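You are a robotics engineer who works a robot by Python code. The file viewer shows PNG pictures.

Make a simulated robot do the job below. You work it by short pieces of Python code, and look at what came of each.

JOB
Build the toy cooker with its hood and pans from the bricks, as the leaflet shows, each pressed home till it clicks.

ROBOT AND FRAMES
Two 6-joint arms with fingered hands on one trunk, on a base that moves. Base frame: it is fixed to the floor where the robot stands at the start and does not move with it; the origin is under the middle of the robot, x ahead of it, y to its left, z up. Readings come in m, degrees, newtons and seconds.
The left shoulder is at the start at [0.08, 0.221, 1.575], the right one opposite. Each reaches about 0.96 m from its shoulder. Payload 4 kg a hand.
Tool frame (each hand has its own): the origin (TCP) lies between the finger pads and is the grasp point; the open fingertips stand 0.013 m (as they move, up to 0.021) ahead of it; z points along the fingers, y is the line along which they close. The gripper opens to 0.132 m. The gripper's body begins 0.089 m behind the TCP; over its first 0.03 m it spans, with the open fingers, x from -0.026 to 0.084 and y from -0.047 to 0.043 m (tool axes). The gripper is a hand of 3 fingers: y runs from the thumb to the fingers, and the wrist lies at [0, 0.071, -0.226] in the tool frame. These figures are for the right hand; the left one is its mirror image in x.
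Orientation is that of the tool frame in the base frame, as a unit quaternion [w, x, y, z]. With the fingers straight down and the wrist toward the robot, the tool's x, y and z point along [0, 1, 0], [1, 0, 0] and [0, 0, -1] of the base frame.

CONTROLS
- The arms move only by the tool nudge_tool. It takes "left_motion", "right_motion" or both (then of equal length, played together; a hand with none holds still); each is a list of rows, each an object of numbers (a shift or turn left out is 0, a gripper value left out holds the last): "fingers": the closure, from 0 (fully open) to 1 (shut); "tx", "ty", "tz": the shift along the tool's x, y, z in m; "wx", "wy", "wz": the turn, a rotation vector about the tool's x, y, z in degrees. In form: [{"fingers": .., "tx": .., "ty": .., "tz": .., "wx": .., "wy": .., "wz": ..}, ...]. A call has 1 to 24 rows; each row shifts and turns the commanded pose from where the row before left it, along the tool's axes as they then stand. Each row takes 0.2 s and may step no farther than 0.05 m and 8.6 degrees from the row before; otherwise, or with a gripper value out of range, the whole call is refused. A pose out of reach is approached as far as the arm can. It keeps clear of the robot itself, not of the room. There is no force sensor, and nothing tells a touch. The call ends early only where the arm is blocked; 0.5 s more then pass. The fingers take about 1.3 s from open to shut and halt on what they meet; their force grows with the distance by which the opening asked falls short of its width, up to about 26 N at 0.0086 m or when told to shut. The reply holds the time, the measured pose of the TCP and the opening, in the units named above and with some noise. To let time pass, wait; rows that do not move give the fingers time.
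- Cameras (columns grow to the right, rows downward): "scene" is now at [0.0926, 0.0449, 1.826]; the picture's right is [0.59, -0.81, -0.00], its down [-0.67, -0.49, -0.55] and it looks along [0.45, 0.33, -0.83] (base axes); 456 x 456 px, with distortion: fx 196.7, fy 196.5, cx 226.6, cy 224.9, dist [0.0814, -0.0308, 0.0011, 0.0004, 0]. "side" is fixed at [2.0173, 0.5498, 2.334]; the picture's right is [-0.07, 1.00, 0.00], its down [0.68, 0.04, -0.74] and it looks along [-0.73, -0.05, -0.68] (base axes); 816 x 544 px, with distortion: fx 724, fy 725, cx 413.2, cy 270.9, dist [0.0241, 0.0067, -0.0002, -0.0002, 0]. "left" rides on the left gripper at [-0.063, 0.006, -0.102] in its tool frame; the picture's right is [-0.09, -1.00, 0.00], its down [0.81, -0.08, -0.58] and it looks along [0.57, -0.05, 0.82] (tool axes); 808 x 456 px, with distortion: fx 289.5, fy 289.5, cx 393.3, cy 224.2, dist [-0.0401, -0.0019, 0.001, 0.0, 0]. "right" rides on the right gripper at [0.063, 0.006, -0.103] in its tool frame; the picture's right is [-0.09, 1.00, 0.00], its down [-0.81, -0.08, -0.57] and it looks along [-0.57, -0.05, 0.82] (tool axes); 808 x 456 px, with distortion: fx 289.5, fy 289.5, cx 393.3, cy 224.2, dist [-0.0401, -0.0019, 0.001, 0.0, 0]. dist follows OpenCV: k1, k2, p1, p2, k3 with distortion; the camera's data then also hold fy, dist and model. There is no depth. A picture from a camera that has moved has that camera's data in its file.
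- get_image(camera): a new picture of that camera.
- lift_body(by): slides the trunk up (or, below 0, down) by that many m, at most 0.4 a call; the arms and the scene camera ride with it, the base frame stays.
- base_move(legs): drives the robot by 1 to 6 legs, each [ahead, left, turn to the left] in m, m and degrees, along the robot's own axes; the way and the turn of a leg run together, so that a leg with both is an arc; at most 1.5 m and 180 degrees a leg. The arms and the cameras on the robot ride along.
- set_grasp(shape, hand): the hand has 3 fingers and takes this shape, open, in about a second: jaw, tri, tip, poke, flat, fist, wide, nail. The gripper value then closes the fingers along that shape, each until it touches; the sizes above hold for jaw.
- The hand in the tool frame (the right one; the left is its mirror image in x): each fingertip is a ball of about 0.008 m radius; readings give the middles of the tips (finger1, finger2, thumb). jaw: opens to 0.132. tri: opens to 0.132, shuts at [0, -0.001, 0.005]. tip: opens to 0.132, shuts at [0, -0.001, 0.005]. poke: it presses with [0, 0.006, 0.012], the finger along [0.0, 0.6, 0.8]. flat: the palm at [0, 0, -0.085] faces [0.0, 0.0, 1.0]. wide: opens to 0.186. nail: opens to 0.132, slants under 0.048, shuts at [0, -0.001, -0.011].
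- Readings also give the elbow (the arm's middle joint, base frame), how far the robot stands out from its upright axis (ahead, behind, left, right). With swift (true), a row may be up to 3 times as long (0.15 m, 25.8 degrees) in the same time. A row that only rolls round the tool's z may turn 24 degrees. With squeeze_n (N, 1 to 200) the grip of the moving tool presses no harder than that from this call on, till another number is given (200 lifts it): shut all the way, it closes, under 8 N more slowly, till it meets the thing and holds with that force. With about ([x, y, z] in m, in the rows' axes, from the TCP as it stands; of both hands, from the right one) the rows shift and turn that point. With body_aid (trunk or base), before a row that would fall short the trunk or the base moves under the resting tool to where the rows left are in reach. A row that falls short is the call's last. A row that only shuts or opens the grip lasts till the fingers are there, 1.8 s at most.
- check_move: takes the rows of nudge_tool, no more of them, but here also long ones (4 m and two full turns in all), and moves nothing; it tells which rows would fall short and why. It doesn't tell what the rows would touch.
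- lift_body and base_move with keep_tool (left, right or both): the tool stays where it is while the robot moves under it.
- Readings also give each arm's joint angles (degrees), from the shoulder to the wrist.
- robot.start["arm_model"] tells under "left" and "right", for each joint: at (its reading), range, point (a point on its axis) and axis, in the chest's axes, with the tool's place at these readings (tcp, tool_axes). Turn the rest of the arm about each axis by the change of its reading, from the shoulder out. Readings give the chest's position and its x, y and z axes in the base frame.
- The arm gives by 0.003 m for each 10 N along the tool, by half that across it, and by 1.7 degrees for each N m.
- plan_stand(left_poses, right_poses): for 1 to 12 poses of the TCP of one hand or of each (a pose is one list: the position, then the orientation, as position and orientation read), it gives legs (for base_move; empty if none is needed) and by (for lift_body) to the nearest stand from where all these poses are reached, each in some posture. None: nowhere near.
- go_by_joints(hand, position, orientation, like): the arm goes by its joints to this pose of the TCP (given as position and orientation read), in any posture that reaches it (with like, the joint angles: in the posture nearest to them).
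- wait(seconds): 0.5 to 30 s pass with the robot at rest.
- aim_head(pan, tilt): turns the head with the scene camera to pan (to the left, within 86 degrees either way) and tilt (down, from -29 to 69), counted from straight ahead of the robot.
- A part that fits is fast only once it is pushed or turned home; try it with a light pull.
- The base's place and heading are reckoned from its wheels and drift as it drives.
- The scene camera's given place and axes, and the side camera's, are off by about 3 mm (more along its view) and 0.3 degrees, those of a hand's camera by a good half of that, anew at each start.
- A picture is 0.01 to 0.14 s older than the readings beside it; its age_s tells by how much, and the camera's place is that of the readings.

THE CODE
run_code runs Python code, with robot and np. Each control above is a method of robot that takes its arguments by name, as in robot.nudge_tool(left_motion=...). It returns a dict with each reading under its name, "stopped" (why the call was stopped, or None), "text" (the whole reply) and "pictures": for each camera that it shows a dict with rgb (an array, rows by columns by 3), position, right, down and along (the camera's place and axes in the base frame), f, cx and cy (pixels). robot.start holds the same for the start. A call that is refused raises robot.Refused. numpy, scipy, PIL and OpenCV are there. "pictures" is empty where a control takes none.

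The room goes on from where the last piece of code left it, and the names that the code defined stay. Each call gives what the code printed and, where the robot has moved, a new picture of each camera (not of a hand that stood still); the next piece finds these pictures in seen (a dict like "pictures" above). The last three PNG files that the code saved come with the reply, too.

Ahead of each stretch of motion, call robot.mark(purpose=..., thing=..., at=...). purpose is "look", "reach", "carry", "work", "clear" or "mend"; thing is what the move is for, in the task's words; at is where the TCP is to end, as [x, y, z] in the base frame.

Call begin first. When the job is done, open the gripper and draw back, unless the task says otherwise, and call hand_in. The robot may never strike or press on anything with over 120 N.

Request:
begin()

```text
The code runs in /workdir/runs/start0.
clock: 0.0
left_position: [0.4419, 0.5947, 0.9857]
left_orientation: [0.0, 0.707, 0.708, -0.001]
left_grip_width: 0.1319
left_shape: jaw
left_fingertips: [[-0.0118, 0.074, 0.0046], [0.0107, 0.0742, 0.0042], [0.0, -0.0747, 0.0035]]
left_joint angles: [40.8, 31.7, 0.0, 54.1, -27.7, -115.4, -46.2]
left_elbow: [0.2542, 0.3684, 1.2756]
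right_position: [0.5673, 0.0151, 0.9866]
right_orientation: [0.0, 0.707, 0.707, -0.002]
right_grip_width: 0.132
right_shape: jaw
right_fingertips: [[0.0128, 0.0733, 0.0058], [-0.0116, 0.0736, 0.0046], [0.0004, -0.0744, 0.0033]]
right_joint angles: [-22.9, 40.7, 0.0, 38.3, 16.1, -115.8, 25.1]
right_elbow: [0.3297, -0.1132, 1.3158]
trunk travel left (down, up): [-0.828, 0.012]
robot x, y, heading: [0.0022, -0.0044, -0.2]
stands out: [0.703, 0.29, 0.65, 0.312]
chest position: [0.0034, 0.0025, 1.5737]
chest axes: [[1.0, 0.0, -0.003], [0.0, 1.0, -0.0017], [0.003, 0.0017, 1.0]]
head pan, tilt: [36.2, 56.2]
at 0 s; pictures: scene, right, left, side
```

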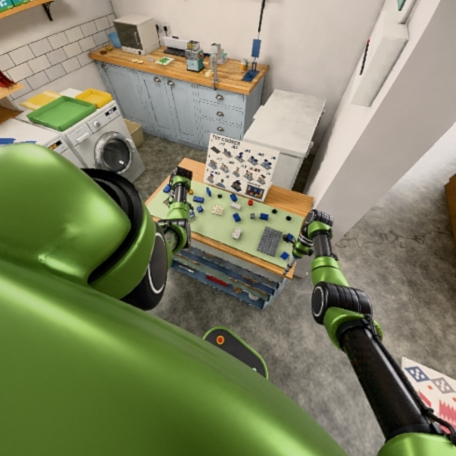

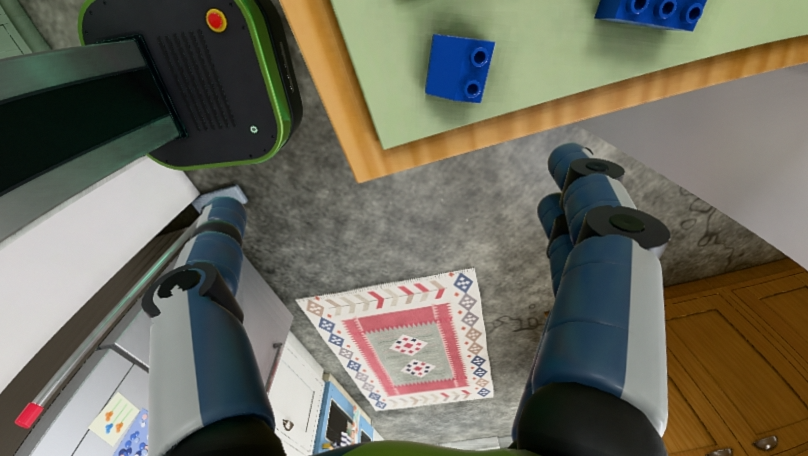

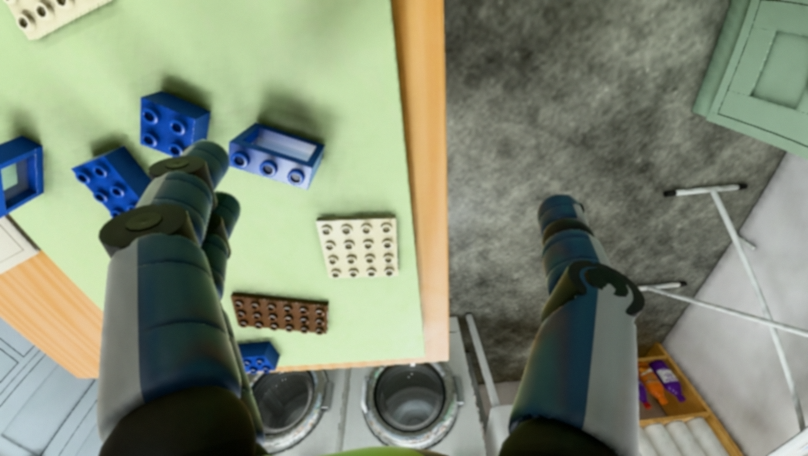

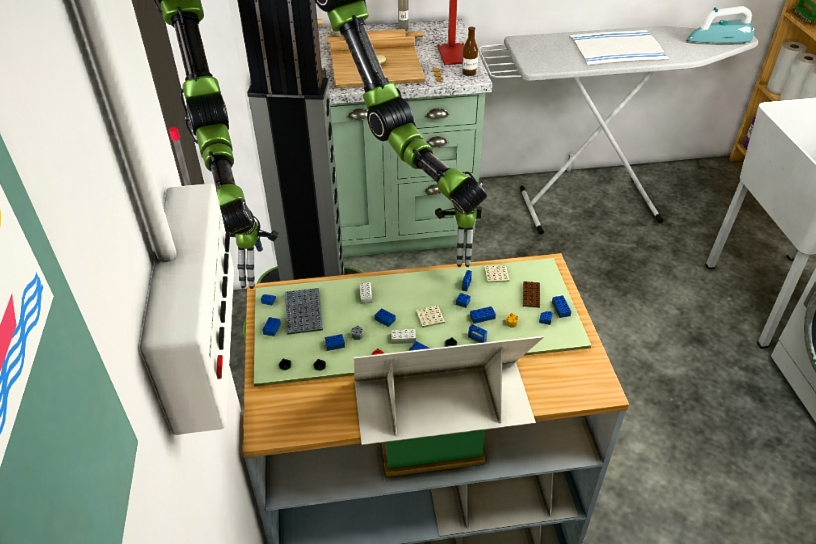

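```python
import numpy as np, cv2
from PIL import Image
print(robot.start.keys())
P=robot.start['pictures']
for k,v in P.items():
    print(k,{a:(b if a!='rgb' else b.shape) for a,b in v.items()})
def save(img,name,box=None,s=1,interp=cv2.INTER_CUBIC):
    if box is not None:
        x0,y0,x1,y1=box; img=img[y0:y1,x0:x1]
    if s!=1: img=cv2.resize(img,None,fx=s,fy=s,interpolation=interp)
    Image.fromarray(img).save(name)
save(P['scene']['rgb'],'a.png',(140,120,320,290),6)
save(P['side']['rgb'],'b.png',(230,230,640,460),3)
print(robot.start['arm_model'])
print(robot.start['text'])
```

```text
dict_keys(['stopped', 'text', 'clock', 'left_position', 'left_orientation', 'left_grip_width', 'left_shape', 'left_fingertips', 'left_joint angles', 'left_elbow', 'right_position', 'right_orientation', 'right_grip_width', 'right_shape', 'right_fingertips', 'right_joint angles', 'right_elbow', 'trunk travel left (down, up)', 'robot x, y, heading', 'stands out', 'chest position', 'chest axes', 'head pan, tilt', 'pictures', 'arm_model'])
scene {'position': array([0.0926, 0.0449, 1.826 ]), 'right': array([ 5.903e-01, -8.072e-01, -4.000e-04]), 'down': array([-0.6724, -0.4915, -0.5534]), 'along': array([ 0.4465,  0.327 , -0.8329]), 'f': 196.7, 'cx': 226.6, 'cy': 224.9, 'fy': 196.5, 'dist': array([ 0.0814, -0.0308,  0.0011,  0.0004,  0.    ]), 'model': 'radial', 'age_s': 0.027, 'rgb': (456, 456, 3)}
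right {'position': array([0.5729, 0.0779, 1.0881]), 'right': array([ 0.9958, -0.0918, -0.0016]), 'down': array([-0.0742, -0.814 ,  0.5762]), 'along': array([-0.0542, -0.5736, -0.8173]), 'f': 289.5, 'cx': 393.3, 'cy': 224.2, 'fy': 289.5, 'dist': array([-0.0401, -0.0019,  0.001 ,  0.    ,  0.    ]), 'model': 'radial', 'age_s': 0.021, 'rgb': (456, 808, 3)}
left {'position': array([0.4488, 0.5316, 1.0868]), 'right': array([-0.9958, -0.092 ,  0.0023]), 'down': array([-0.0739,  0.8152,  0.5745]), 'along': array([-0.0547,  0.5718, -0.8185]), 'f': 289.5, 'cx': 393.3, 'cy': 224.2, 'fy': 289.5, 'dist': array([-0.0401, -0.0019,  0.001 ,  0.    ,  0.    ]), 'model': 'radial', 'age_s': 0.025, 'rgb': (456, 808, 3)}
side {'position': array([2.0173, 0.5498, 2.334 ]), 'right': array([-0.0652,  0.9979,  0.    ]), 'down': array([ 0.6758,  0.0442, -0.7357]), 'along': array([-0.7342, -0.048 , -0.6773]), 'f': 724.0, 'cx': 413.2, 'cy': 270.9, 'fy': 725.0, 'dist': array([ 0.0241,  0.0067, -0.0002, -0.0002,  0.    ]), 'model': 'radial', 'age_s': 0.043, 'rgb': (544, 816, 3)}
{'left': {'at': [40.82, 31.73, 0.0, 54.12, -27.67, -115.35, -46.17], 'range': [[-107.0, 107.0], [-66.0, 124.0], [0.0, 0.0], [2.0, 147.0], [-164.0, 164.0], [-115.0, 115.0], [-172.0, 172.0]], 'point': [[0.0749, 0.218, 0.1043], [0.0753, 0.2182, 0.0007], [0.1203, 0.257, -0.0948], [0.2498, 0.3687, -0.2975], [0.3305, 0.4383, -0.3429], [0.5061, 0.59, -0.359], [0.4613, 0.5901, -0.4128]], 'axis': [[-0.003, -0.0017, 1.0], [0.6536, -0.7568, 0.0007], [0.0, 0.0, 0.0], [0.6536, -0.7568, 0.0007], [-0.755, -0.652, 0.0691], [0.5548, -0.6914, -0.4627], [0.6391, -0.0019, 0.7691]], 'slides': [False, False, False, False, False, False, False], 'tcp': [0.4365, 0.5905, -0.5849], 'tool_axes': [[0.0, 1.0, 0.0024], [1.0, 0.0, 0.0048], [0.0048, 0.0024,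 -1.0]]}, 'right': {'at': [-22.9, 40.73, 0.0, 38.35, 16.11, -115.76, 25.09], 'range': [[-107.0, 107.0], [-66.0, 124.0], [0.0, 0.0], [2.0, 147.0], [-164.0, 164.0], [-115.0, 115.0], [-172.0, 172.0]], 'point': [[0.0749, -0.2236, 0.1036], [0.0753, -0.2235, 0.0], [0.1431, -0.1948, -0.085], [0.3279, -0.1166, -0.2585], [0.4204, -0.0775, -0.3161], [0.6309, 0.0114, -0.3594], [0.5862, 0.0115, -0.4133]], 'axis': [[0.003, 0.0017, -1.0], [0.3891, -0.9212, -0.0004], [0.0, 0.0, 0.0], [0.3891, -0.9212, -0.0004], [0.9051, 0.3824, -0.1862], [0.3262, -0.905, -0.273], [-0.6391, 0.0016, -0.7691]], 'slides': [False, False, False, False, False, False, False], 'tcp': [0.5613, 0.0119, -0.5854], 'tool_axes': [[-0.0001, 1.0, 0.0022], [1.0, 0.0001, 0.0048], [0.0048, 0.0022, -1.0]]}}
clock: 0.0
left_position: [0.4419, 0.5947, 0.9857]
left_orientation: [0.0, 0.707, 0.708, -0.001]
left_grip_width: 0.1319
left_shape: jaw
left_fingertips: [[-0.0118, 0.074, 0.0046], [0.0107, 0.0742, 0.0042], [0.0, -0.0747, 0.0035]]
left_joint angles: [40.8, 31.7, 0.0, 54.1, -27.7, -115.4, -46.2]
left_elbow: [0.2542, 0.3684, 1.2756]
right_position: [0.5673, 0.0151, 0.9866]
right_orientation: [0.0, 0.707, 0.707, -0.002]
right_grip_width: 0.132
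right_shape: jaw
right_fingertips: [[0.0128, 0.0733, 0.0058], [-0.0116, 0.0736, 0.0046], [0.0004, -0.0744, 0.0033]]
right_joint angles: [-22.9, 40.7, 0.0, 38.3, 16.1, -115.8, 25.1]
right_elbow: [0.3297, -0.1132, 1.3158]
trunk travel left (down, up): [-0.828, 0.012]
robot x, y, heading: [0.0022, -0.0044, -0.2]
stands out: [0.703, 0.29, 0.65, 0.312]
chest position: [0.0034, 0.0025, 1.5737]
chest axes: [[1.0, 0.0, -0.003], [0.0, 1.0, -0.0017], [0.003, 0.0017, 1.0]]
head pan, tilt: [36.2, 56.2]
at 0 s; pictures: a.png, b.png
```

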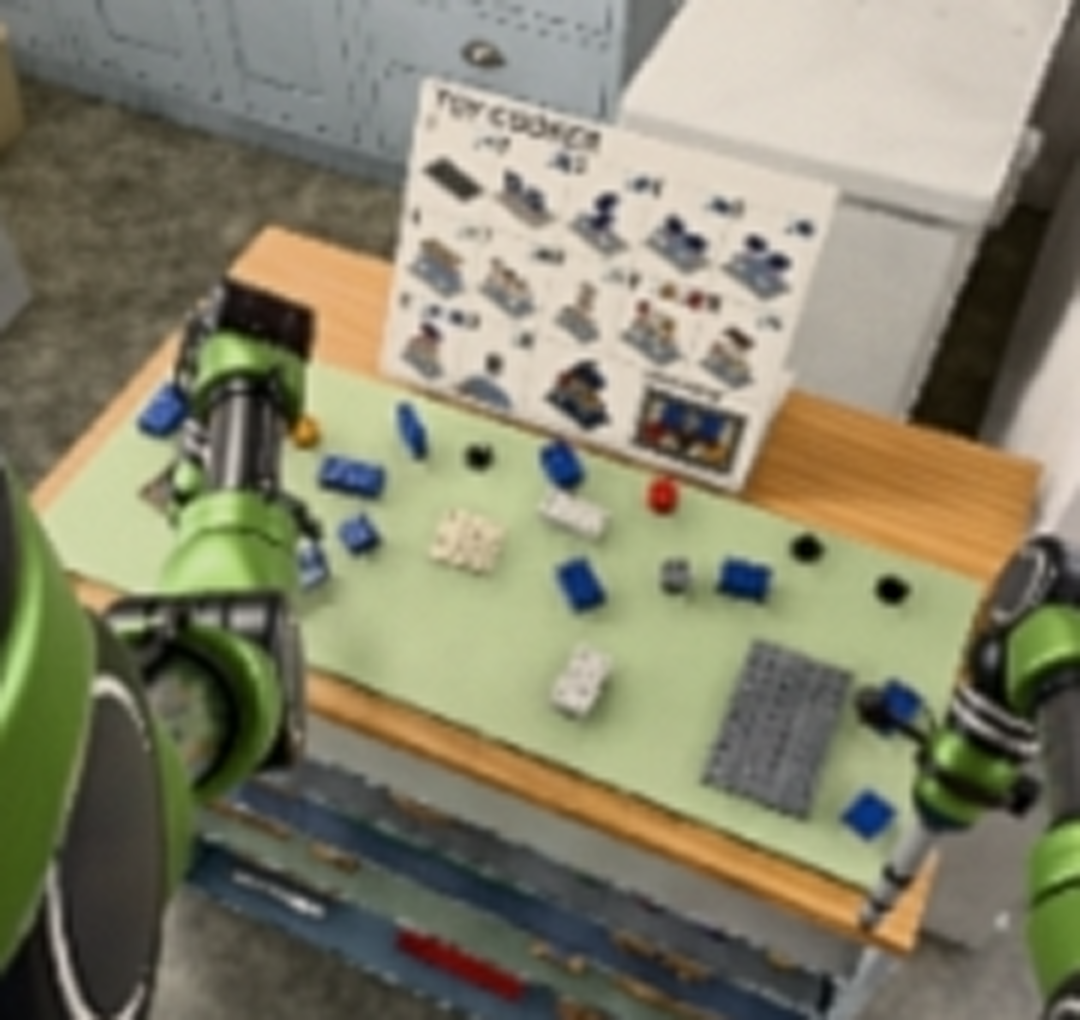

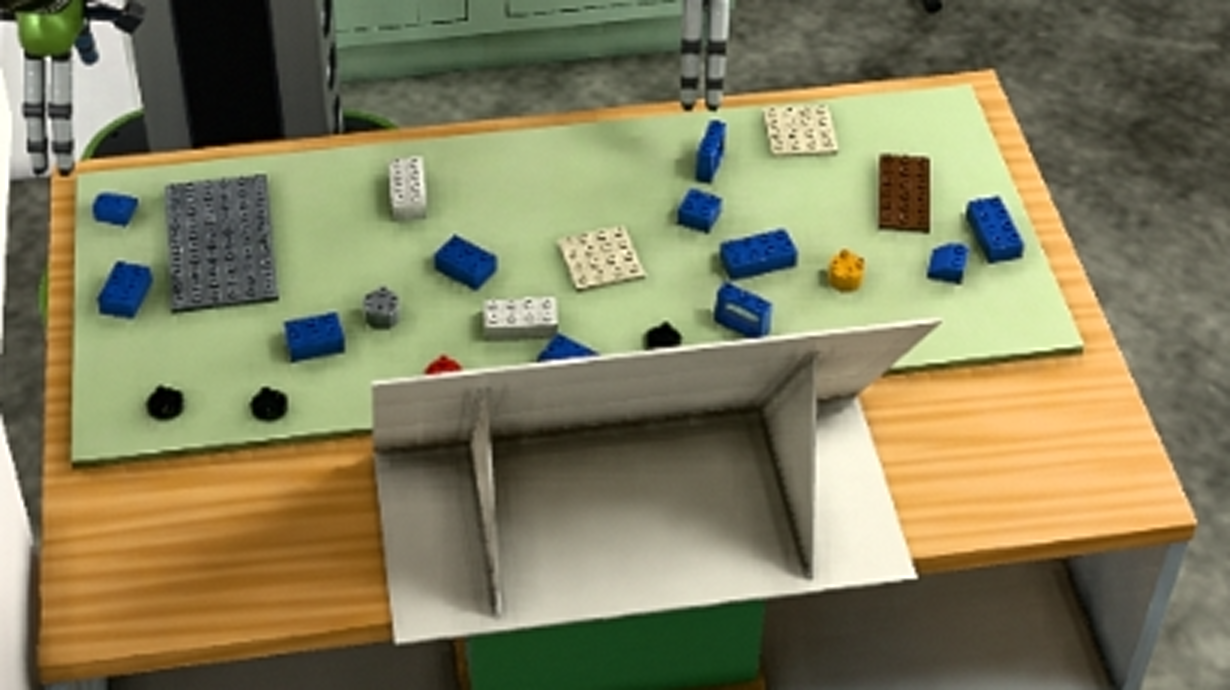

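```python
from scipy.spatial.transform import Rotation as Rot
def K_(c): return np.array([[c['f'],0,c['cx']],[0,c['fy'],c['cy']],[0,0,1.]])
def Rc(c):
    R=np.array([c['right'],c['down'],c['along']]).T
    U,S,V=np.linalg.svd(R); return U@V
def ray(c,uv):
    uv=np.array(uv,float).reshape(-1,1,2)
    n=cv2.undistortPointsIter(uv,K_(c),np.array(c['dist'],float),None,None,(cv2.TERM_CRITERIA_COUNT|cv2.TERM_CRITERIA_EPS,50,1e-10)).reshape(-1,2)
    d=np.c_[n,np.ones(len(n))]@Rc(c).T
    return d/np.linalg.norm(d,axis=1)[:,None]
def proj(c,X):
    X=np.array(X,float).reshape(-1,3)
    p=(X-c['position'])@Rc(c)
    x=p[:,0]/p[:,2];y=p[:,1]/p[:,2]
    k1,k2,p1,p2,k3=c['dist']
    r2=x*x+y*y
    f=1+k1*r2+k2*r2*r2+k3*r2**3
    xd=x*f+2*p1*x*y+p2*(r2+2*x*x); yd=y*f+p1*(r2+2*y*y)+2*p2*x*y
    uv=np.c_[c['f']*xd+c['cx'],c['fy']*yd+c['cy']]
    uv[(p[:,2]<=0)|(r2>4.5)]=-1e4
    return uv
def onz(c,uv,z):
    d=ray(c,uv); t=(z-c['position'][2])/d[:,2]
    return c['position']+d*t[:,None]
def tri(obs):
    A=np.zeros((3,3));b=np.zeros(3);L=[]
    for c,uv in obs:
        d=ray(c,uv)[0];M=np.eye(3)-np.outer(d,d);A+=M;b+=M@c['position'];L.append((M,c['position']))
    X=np.linalg.solve(A,b)
    return X,[round(float(np.linalg.norm(M@(X-p))),4) for M,p in L]
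np.set_printoptions(precision=4,suppress=True,linewidth=160)
sc=P['scene'];sd=P['side'];rc=P['right'];lc=P['left']
A=lambda x,y:(140+(x+.5)/6-.5,120+(y+.5)/6-.5)
B=lambda x,y:(230+(x+.5)/3-.5,230+(y+.5)/3-.5)
print('mat near right',tri([(sd,B(78,175)),(rc,(384,148))]))
print('mat near left',tri([(sd,B(972,85)),(lc,(423,359))]))
print('table near left',tri([(sd,B(994,69)),(lc,(449,361))]))
print('leaf TL',tri([(sd,B(941,320)),(sc,A(424,77))]))
print('leaf TR',tri([(sd,B(373,383)),(sc,A(838,187))]))
print('table far left',tri([(sd,B(1196,524)),(sc,A(268,226))]))
print('cream plate',tri([(sd,B(800,129)),(lc,(359,247))]))
print('slope',tri([(sd,B(115,207)),(rc,(460,68))]))
```

```text
mat near right (array([0.5596, 0.0053, 0.8953]), [0.0018, 0.0018])
mat near left (array([0.3802, 0.8614, 0.8978]), [0.0026, 0.0026])
table near left (array([0.3398, 0.8882, 0.884 ]), [0.0034, 0.0034])
leaf TL (array([0.9242, 0.7683, 1.1503]), [0.0036, 0.0036])
leaf TR (array([1.0123, 0.3612, 1.1498]), [0.004, 0.004])
table far left (array([0.8931, 1.0096, 0.8874]), [0.0044, 0.0044])
cream plate (array([0.4613, 0.6882, 0.9035]), [0.0028, 0.0028])
slope (array([0.6087, 0.0525, 0.9048]), [0.0014, 0.0014])
at 0 s; pictures: none, as the robot has not moved
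```

```python
def ortho(c,o,ex,ey,w,h,res):
    # pixel (i,j) -> o+ex*i*res+ey*j*res
    i,j=np.meshgrid(np.arange(int(w/res)),np.arange(int(h/res)))
    X=np.array(o)+i.reshape(-1,1)*res*np.array(ex)+j.reshape(-1,1)*res*np.array(ey)
    uv=proj(c,X).astype(np.float32).reshape(i.shape+(2,))
    return cv2.remap(c['rgb'],uv[...,0],uv[...,1],cv2.INTER_CUBIC)
def plan(c,z,x0=0.3,x1=1.05,y0=-0.1,y1=1.05,res=0.001,grid=0.1):
    im=ortho(c,[x1,y1,z],[0,-1,0],[-1,0,0],y1-y0,x1-x0,res).copy()
    if grid:
        for x in np.arange(np.ceil(x0/grid)*grid,x1,grid):
            r=int(round((x1-x)/res)); cv2.line(im,(0,r),(12,r),(255,0,0),1); cv2.putText(im,'%.2f'%x,(14,r+4),0,0.4,(255,0,0),1)
        for y in np.arange(np.ceil(y0/grid)*grid,y1,grid):
            r=int(round((y1-y)/res)); cv2.line(im,(r,0),(r,12),(255,0,0),1); cv2.putText(im,'%.2f'%y,(r-14,24),0,0.4,(255,0,0),1)
    return im
save(plan(sd,0.905),'a.png')
save(plan(sc,0.905),'b.png')
```

```text
at 0 s; pictures: a.png, b.png
```

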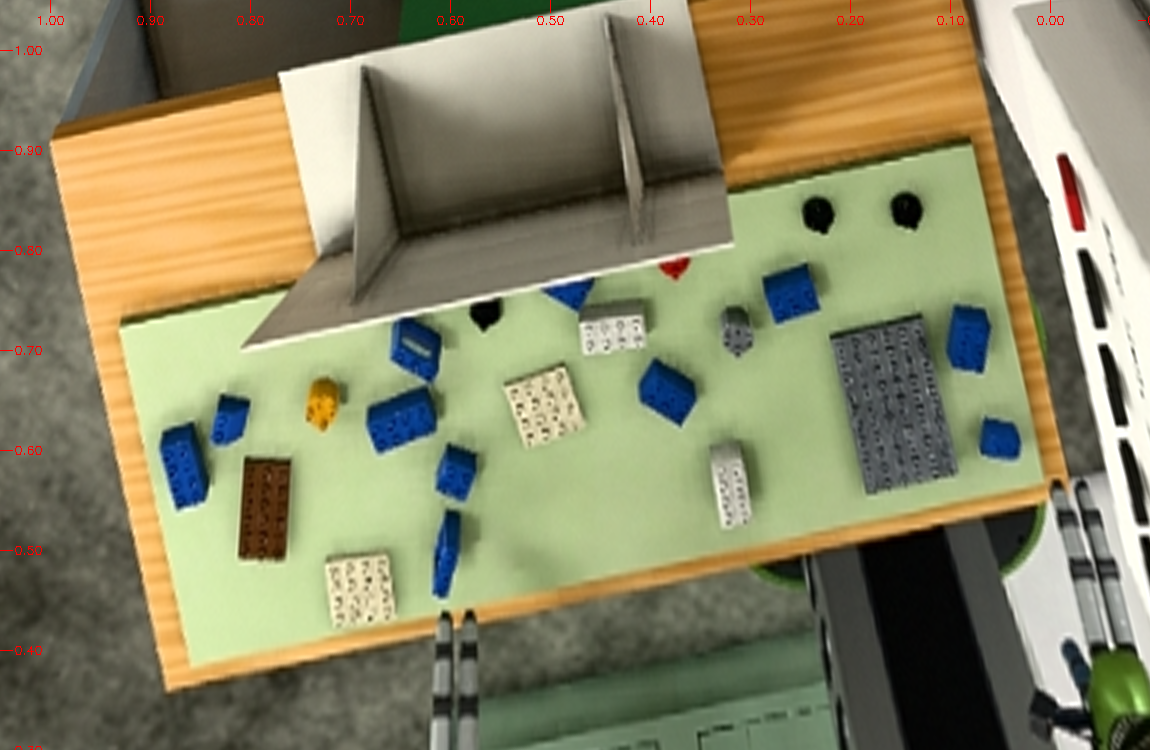

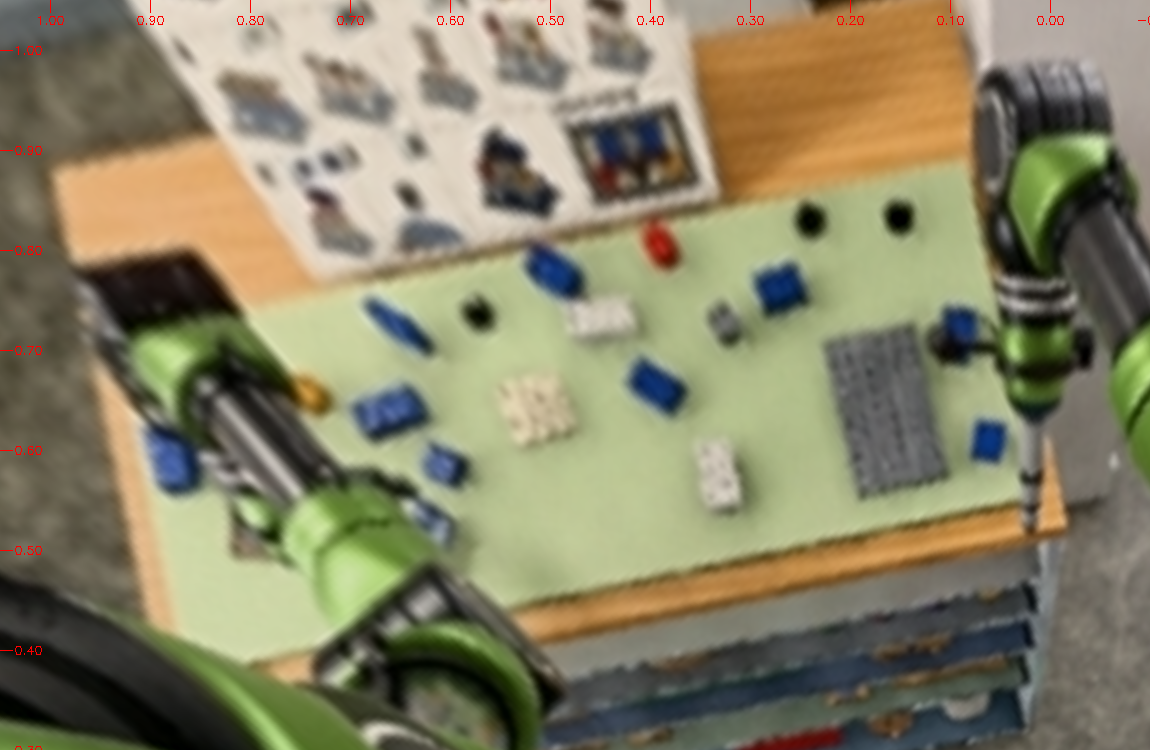

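```python
from scipy.optimize import least_squares
AM=robot.start['arm_model']
def q2R(q): return Rot.from_quat([q[1],q[2],q[3],q[0]]).as_matrix()
def R2q(R):
    q=Rot.from_matrix(R).as_quat(); return [float(q[3]),float(q[0]),float(q[1]),float(q[2])]
def rv(a,deg):
    a=np.array(a,float); a=a/np.linalg.norm(a); t=np.radians(deg)
    Kx=np.array([[0,-a[2],a[1]],[a[2],0,-a[0]],[-a[1],a[0],0]])
    return np.eye(3)+np.sin(t)*Kx+(1-np.cos(t))*Kx@Kx
Rz=lambda d: rv([0,0,1],d)
JI=[0,1,3,4,5,6]
def fk(h,q,pts=False):
    m=AM[h];R=np.eye(3);t=np.zeros(3);PP=[];AX=[]
    for i in JI:
        p=np.array(m['point'][i]);a=np.array(m['axis'][i])
        PP.append(R@p+t);AX.append(R@a)
        Ri=rv(a,q[i]-m['at'][i]); t=t+R@(p-Ri@p); R=R@Ri
    T=np.array(m['tool_axes']).T; U,S,V=np.linalg.svd(T);T=U@V
    if pts: return R@np.array(m['tcp'])+t,R@T,np.array(PP),np.array(AX)
    return R@np.array(m['tcp'])+t,R@T
def ik(h,p,R,q0,chest,it=60):
    cp,cR=chest
    p=cR.T@(np.array(p)-cp);R=cR.T@R
    q=np.array(q0,float);rg=np.array(AM[h]['range'])
    for _ in range(it):
        pp,RR,PP,AX=fk(h,q,True)
        e=np.r_[p-pp,0.3*Rot.from_matrix(R@RR.T).as_rotvec()]
        if np.linalg.norm(e)<1e-5:break
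        J=np.r_[np.cross(AX,pp-PP).T,0.3*AX.T]
        dq=np.degrees(np.linalg.solve(J.T@J+1e-4*np.eye(6),J.T@e))
        dq*=min(1,20/np.abs(dq).max())
        q[JI]+=dq; q=np.clip(q,rg[:,0],rg[:,1])
    return q,np.linalg.norm(e)
def chest_of(r): return np.array(r['chest position']),np.array(r['chest axes']).T
st=robot.start
for h in ['left','right']:
    p,R=fk(h,st[h+'_joint angles']); c=chest_of(st); print(c[0]+c[1]@p, st[h+'_position'])
R0=np.array([[0,1,0],[1,0,0],[0,0,-1.]]).T
def down(yaw): # yaw = direction of tool y in base (deg)
    return Rz(yaw)@R0
# reach survey with chest at origin heading 0
for cz in [1.574,1.45]:
  ch=(np.array([0,0,cz]),np.eye(3))
  for (x,y) in [(0.45,0),(0.6,0),(0.75,0),(0.45,-0.25),(0.6,-0.25),(0.75,-0.25),(0.6,0.25)]:
    s=''
    for yaw in range(0,360,30):
        best=None
        for q0 in ([0,30,0,60,0,-80,0],[0,30,0,60,60,-80,90],[0,30,0,60,-60,-80,-90],[0,30,0,60,0,-40,160],[0,30,0,60,0,-40,-160]):
            q,e=ik('right',[x,y,0.92],down(yaw),q0,ch,30)
            if e<1e-3 and q[5]<0: best=q;break
        s+=' %3d:%s'%(yaw,'     --      ' if best is None else '%4d,%4d,%4d'%(best[4],best[5],best[6]))
    print(cz,x,y,s)
```

```text
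[0.4378 0.5915 0.9862] [0.4419, 0.5947, 0.9857]
[0.5623 0.0131 0.9861] [0.5673, 0.0151, 0.9866]
1.574 0.45 0    0:     --        30:     --        60:     --        90: -31,-107, -54 120: -39, -92, -79 150: -38, -74,-103 180: -27, -56,-134 210:     --       240:  26, -55, 136 270:  38, -73, 105 300:  39, -91,  80 330:  32,-106,  56
1.574 0.6 0    0:     --        30:     --        60:     --        90:     --       120: -41, -74, -76 150: -39, -60,-106 180: -23, -45,-142 210:   7, -41, 168 240:  32, -52, 124 270:  41, -67,  92 300:     --       330:     --      
1.574 0.75 0    0:     --        30:     --        60:     --        90:     --       120:     --       150:     --       180:     --       210:     --       240:     --       270:     --       300:     --       330:     --      
1.574 0.45 -0.25    0:     --        30:     --        60: -33,-108, -59  90: -39, -92, -83 120: -37, -72,-107 150: -24, -54,-140 180:     --       210:  29, -59, 129 240:  39, -78, 100 270:  38, -97,  76 300:  30,-112,  53 330:     --      
1.574 0.6 -0.25    0:     --        30:     --        60: -32, -95, -52  90: -40, -83, -78 120: -38, -67,-105 150: -25, -51,-138 180:     --       210:  29, -53, 131 240:  39, -70,  99 270:  39, -86,  73 300:  30, -96,  47 330:     --      
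1.574 0.75 -0.25    0:     --        30:     --        60:     --        90:     --       120:     --       150:     --       180:     --       210:     --       240:     --       270:     --       300:     --       330:     --      
1.574 0.6 0.25    0:     --        30:     --        60:     --        90:     --       120:     --       150:     --       180:     --       210:     --       240:     --       270:     --       300:     --       330:     --      
1.45 0.45 0    0:     --        30:     --        60:     --        90:     --       120: -41,-108, -92 150: -37, -90,-116 180: -23, -75,-144 210:     --       240:  22, -74, 146 270:  36, -89, 117 300:  41,-107,  94 330:     --      
1.45 0.6 0    0:     --        30:     --        60:     --        90: -36,-109, -67 120: -40, -94, -93 150: -34, -79,-120 180: -18, -66,-151 210:   5, -62, 171 240:  26, -71, 136 270:  38, -86, 107 300:  39,-102,  81 330:  31,-114,  54
1.45 0.75 0    0:     --        30:     --        60:     --        90:     --       120:     --       150:     --       180: -18, -43,-150 210:  12, -42, 160 240:     --       270:     --       300:     --       330:     --      
1.45 0.45 -0.25    0:     --        30:     --        60:     --        90: -42,-107, -96 120: -35, -89,-120 150: -20, -73,-148 180:     --       210:  25, -77, 140 240:  38, -94, 113 270:  42,-113,  90 300:     --       330:     --      
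1.45 0.6 -0.25    0:     --        30:     --        60:     --        90: -40,-101, -93 120: -35, -84,-118 150: -20, -70,-148 180:     --       210:  24, -72, 141 240:  37, -87, 113 270:  40,-104,  88 300:     --       330:     --      
1.45 0.75 -0.25    0:     --        30:     --        60:     --        90:     --       120: -38, -66,-105 150: -23, -55,-141 180:     --       210:  26, -57, 135 240:  39, -67, 100 270:     --       300:     --       330:     --      
1.45 0.6 0.25    0:     --        30:     --        60:     --        90:     --       120:     --       150:     --       180:     --       210: -12, -44,-160 240:  17, -45, 151 270:     --       300:     --       330:     --
at 0 s; pictures: none, as the robot has not moved
```

```python
for z in [0.1,0.2,0.3]:
    print(z,onz(rc,[(301,110),(285,100),(270,160),(200,168),(150,150),(80,30)],z)[:,:2].round(3).tolist())
save(P['scene']['rgb'],'a.png',(120,0,456,400),3)
save(P['side']['rgb'],'b.png',(0,0,500,544),2)
# table frame
a=np.array([0.5596,0.0053]);b=np.array([0.3802,0.8614]);d=b-a;print(np.degrees(np.arctan2(d[1],d[0]))-90,np.linalg.norm(d))
print(robot.plan_stand(left_poses=[[0.645,0.155,0.93]+R2q(down(282)),[0.58,0.86,0.92]+R2q(down(282))],right_poses=[[0.645,0.155,0.93]+R2q(down(102)),[0.83,0.14,0.92]+R2q(down(102))]))
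```

```text
0.1 [[0.247, -0.129], [0.203, -0.093], [0.086, -0.289], [-0.19, -0.293], [-0.346, -0.204], [-0.367, 0.185]]
0.2 [[0.28, -0.108], [0.24, -0.075], [0.135, -0.252], [-0.113, -0.255], [-0.253, -0.176], [-0.272, 0.174]]
0.3 [[0.313, -0.087], [0.278, -0.058], [0.185, -0.215], [-0.036, -0.218], [-0.16, -0.147], [-0.177, 0.164]]
11.83535494808973 0.8746951297452159
{'stopped': None, 'text': 'legs: None\nby: None', 'legs': None, 'by': None, 'pictures': {}}
at 0 s; pictures: scene, side, a.png, b.png
```

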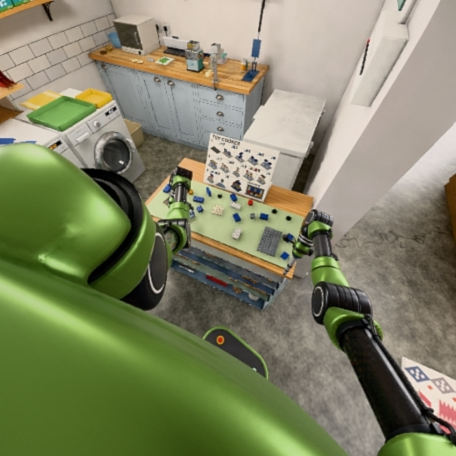

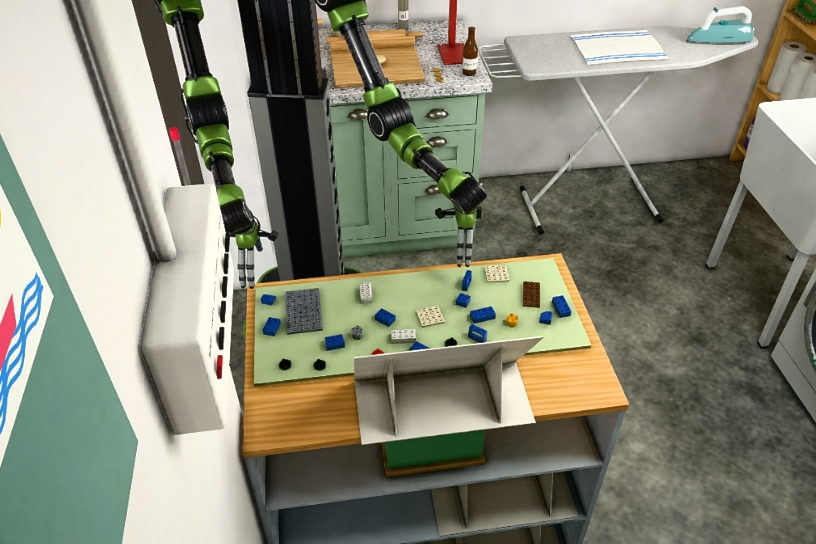

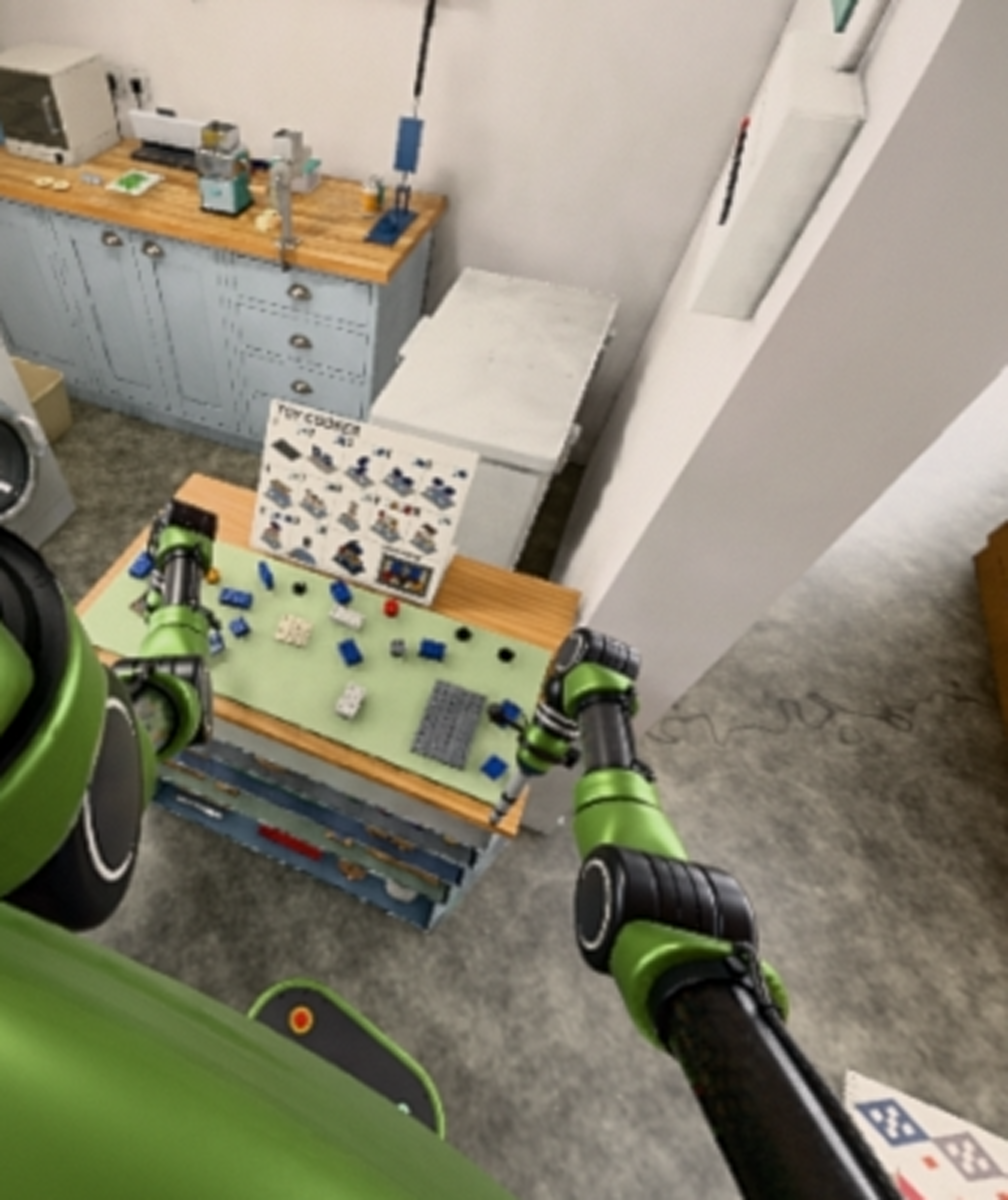

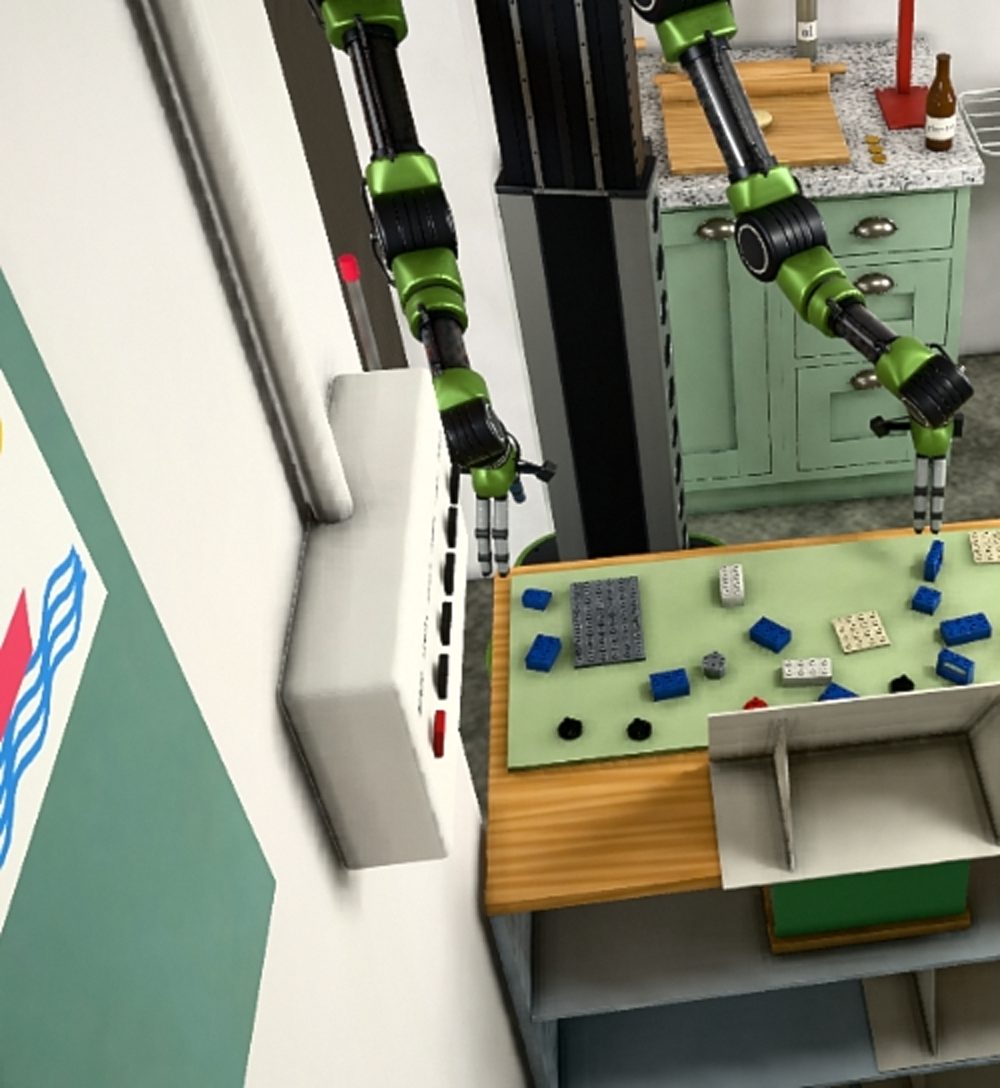

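```python
TH=11.84; TO=np.array([0.5596,0.0053,0]); RT=Rz(TH)
def T2B(u,v,z=0): return TO+RT@np.array([u,v,z])
def B2T(p): return RT.T@(np.array(p)-TO)
pts={'plate':(0.645,0.155),'slopeR':(0.61,0.05),'b_r':(0.71,0.08),'pan1':(0.838,0.145),'pan2':(0.835,0.235),'b3':(0.757,0.262),'grey':(0.722,0.316),'red':(0.80,0.385),'wh1':(0.57,0.325),'b4':(0.66,0.385),'wh2':(0.725,0.44),'b5':(0.775,0.485),'cream1':(0.645,0.507),'pan3':(0.738,0.567),'win1':(0.71,0.64),'b6':(0.633,0.652),'b22':(0.58,0.597),'win2':(0.50,0.607),'yel':(0.65,0.73),'cream2':(0.46,0.69),'brown':(0.54,0.786),'slopeL':(0.63,0.82),'b7':(0.585,0.866)}
def ikany(h,p,R,ch):
    for q0 in ([0,30,0,60,0,-80,0],[0,30,0,60,30,-80,110],[0,30,0,60,-30,-80,-110]):
        q,e=ik(h,p,R,q0,ch,25)
        if e<1e-3 and q[5]<0 and q[3]>12: return q
    return None
for (u,v,hd,cz) in [(-0.36,0.31,0,1.50)]:
    ch=(T2B(u,v,cz),Rz(TH+hd)); print(u,v,hd,cz,ch[0])
    for n,(x,y) in pts.items():
        s='%8s %s '%(n,B2T([x,y,0])[:2].round(2))
        for h in ['right','left']:
            if h=='right' and y>0.62 or h=='left' and y<0.3 and n!='plate': s+=' '*25;continue
            s+=''.join('#' if ikany(h,[x,y,0.915],down(TH+yaw),ch) is not None else '.' for yaw in range(0,360,15))+' '
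        print(s)
    for z in [0.96,1.0,1.05]:
        print(z,[''.join('#' if ikany(h,[0.645,0.155,z],down(TH+yaw),ch) is not None else '.' for yaw in range(0,360,15)) for h in ['right','left']])
```

```text
-0.36 0.31 0 1.5 [0.1437 0.2348 1.5   ]
   plate [0.11 0.13] .....###############.... #########.#########..... 
  slopeR [0.06 0.03] .....##############.....                          
     b_r [0.16 0.04] ....################....                          
    pan1 [0.3  0.08] ....########.########...                          
    pan2 [0.32 0.17] ......##############....                          
      b3 [0.25 0.21] #############.##########                          
    grey [0.22 0.27] ....#########.########## .#########.#########.... 
     red [0.31 0.32] .........##########..... ......#####.#####....... 
     wh1 [0.08 0.31] .......#######.#######.. ...#######.#######...... 
      b4 [0.18 0.35] .....#########.######### ...################..... 
     wh2 [0.25 0.39] ........######.######... ###########.############ 
      b5 [0.31 0.43] ............##.##....... .....######.#######..... 
  cream1 [0.19 0.47] ........##############.. ....################.... 
    pan3 [0.29 0.51] ........................ ...#########.########... 
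    win1 [0.28 0.59]                          ...####################. 
      b6 [0.2  0.62]                          .....########.########.. 
     b22 [0.14 0.57] ...........####.####.... .....################... 
    win2 [0.07 0.6 ] ..........######.#####.. ......#######.#######... 
     yel [0.24 0.69]                          #############.########## 
  cream2 [0.04 0.69]                          .......#######.#######.. 
   brown [0.14 0.77]                          ......########.########. 
  slopeL [0.24 0.78]                          ......########.########. 
      b7 [0.2  0.84]                          ......########.######### 
0.96 ['......######.#######....', '.########.########......']
1.0 ['.......#####.######.....', '..#######.#######.......']
1.05 ['.......#####.#####......', '...######.######........']
at 0 s; pictures: none, as the robot has not moved
```

```python
import time
LAST=dict(robot.start)
def upd(r):
    global LAST
    for k,v in r.items():
        if k!='pictures': LAST[k]=v
    return r
def leg_to(x,y,hd):
    x0,y0,h0=LAST['robot x, y, heading']
    d=Rz(-h0)[:2,:2]@np.array([x-x0,y-y0]); t=np.radians(hd-h0)
    V=np.eye(2) if abs(t)<1e-6 else np.array([[np.sin(t)/t,-(1-np.cos(t))/t],[(1-np.cos(t))/t,np.sin(t)/t]])
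    a=np.linalg.solve(V,d); return [float(a[0]),float(a[1]),float(hd-h0)]
g=T2B(-0.37,0.31); lg=leg_to(g[0],g[1],TH); print(g,lg)
robot.mark(purpose='reach',thing='the bricks and the leaflet on the table',at=[0.685,0.365,0.987])
r=upd(robot.base_move(legs=[lg])); print(r['text'])
```

```text
[0.1339 0.2328 0.    ] [0.1553250339734803, 0.22302425007691007, 12.04]
clock: 2.5
left_position: [0.4405, 0.9147, 0.9835]
left_orientation: [0.0, 0.63, 0.777, -0.003]
left_grip_width: 0.1319
left_shape: jaw
left_fingertips: [[-0.0118, 0.074, 0.0046], [0.0107, 0.0742, 0.0042], [0.0, -0.0747, 0.0035]]
left_joint angles: [40.8, 31.9, 0.0, 53.8, -27.7, -115.3, -46.2]
left_elbow: [0.3056, 0.6537, 1.2751]
right_position: [0.6829, 0.3738, 0.9858]
right_orientation: [0.002, 0.629, 0.777, -0.003]
right_grip_width: 0.132
right_shape: jaw
right_fingertips: [[0.0128, 0.0733, 0.0058], [-0.0116, 0.0736, 0.0046], [0.0004, -0.0744, 0.0033]]
right_joint angles: [-23.0, 41.0, 0.0, 37.8, 16.1, -115.6, 25.1]
right_elbow: [0.4792, 0.1943, 1.3174]
trunk travel left (down, up): [-0.828, 0.012]
robot x, y, heading: [0.1302, 0.2426, 11.9]
stands out: [0.705, 0.29, 0.653, 0.309]
chest position: [0.1342, 0.2458, 1.5759]
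chest axes: [[0.9783, 0.2071, -0.0042], [-0.2071, 0.9783, -0.0035], [0.0034, 0.0043, 1.0]]
head pan, tilt: [36.2, 56.2]
at 2 s; pictures: scene, right, left, side
```

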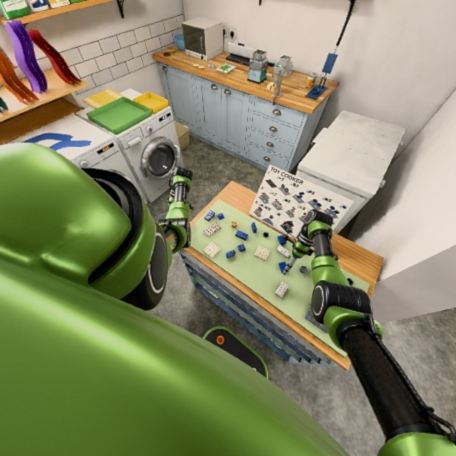

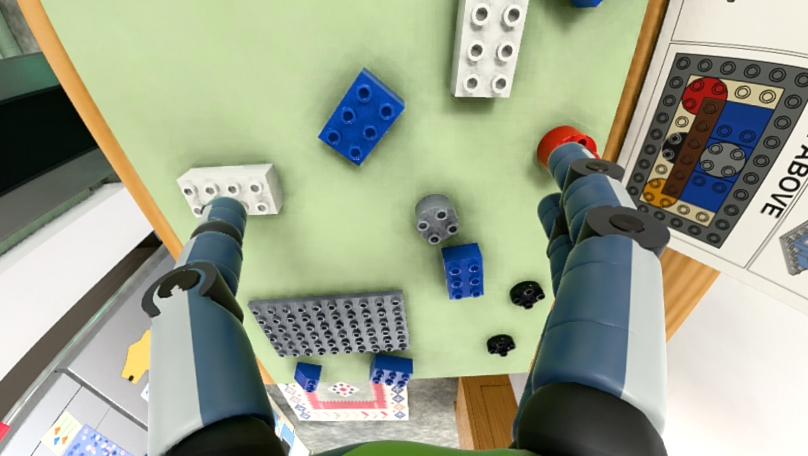

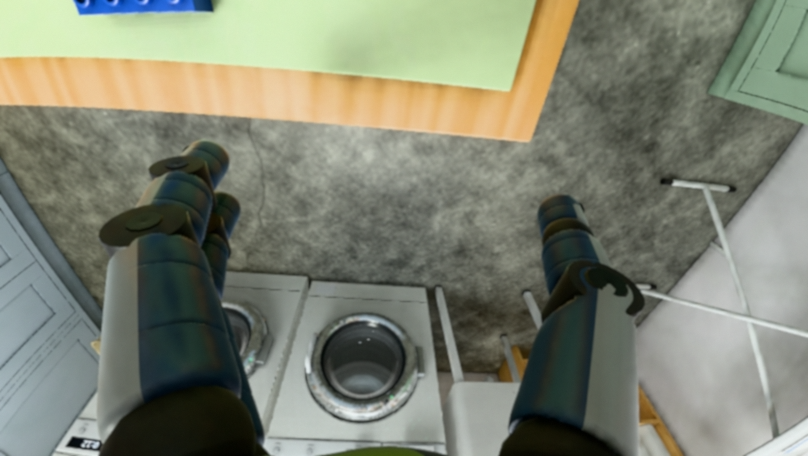

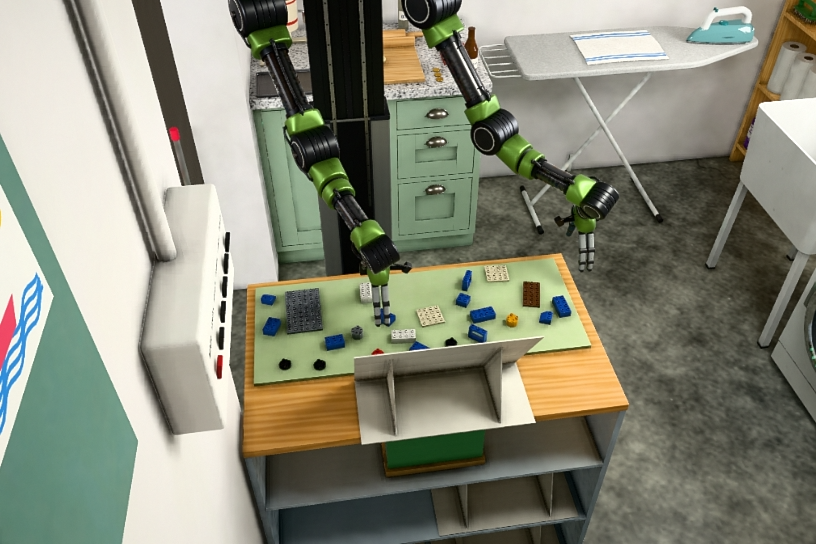

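```python
import pickle
LOG=[]
def snap(cam,n=1,tag=''):
    rs=[upd(robot.get_image(camera=cam)) for _ in range(n)]
    cs=[r['pictures'][cam] for r in rs]
    c=dict(cs[-1]); c['rgb']=np.mean([x['rgb'].astype(np.float32) for x in cs],0).round().astype(np.uint8)
    for k in ['position','right','down','along']: c[k]=np.mean([x[k] for x in cs],0)
    c['cam']=cam;c['tag']=tag;c['rs']=[{k:v for k,v in r.items() if k!='pictures'} for r in rs]
    c['poss']=np.array([x['position'] for x in cs]);c['alongs']=np.array([x['along'] for x in cs])
    LOG.append(c); return c
c=snap('right',8,'after drive')
print(c['rs'][0].keys())
print(c['poss'],c['alongs'])
try:
    print(np.array([r['right_position']+r['right_orientation'] for r in c['rs']]),[r['clock'] for r in c['rs']])
except Exception as e: print(e, c['rs'][0]['text'])
save(c['rgb'],'a.png',(600,0,808,320),4)
cl=snap('left',4,'after drive')
```

```text
dict_keys(['stopped', 'text', 'taken'])
[[0.6757 0.4364 1.0868]
 [0.6757 0.4364 1.0868]
 [0.6757 0.4364 1.0868]
 [0.6757 0.4364 1.0868]
 [0.6757 0.4364 1.0868]
 [0.6757 0.4364 1.0868]
 [0.6757 0.4364 1.0868]
 [0.6757 0.4364 1.0868]] [[ 0.0643 -0.5751 -0.8156]
 [ 0.0643 -0.5751 -0.8156]
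 [ 0.0643 -0.5751 -0.8156]
 [ 0.0643 -0.5751 -0.8156]
 [ 0.0643 -0.5751 -0.8156]
 [ 0.0643 -0.5751 -0.8156]
 [ 0.0643 -0.5751 -0.8156]
 [ 0.0643 -0.5751 -0.8156]]
'right_position' taken
at 2 s; pictures: a.png
```

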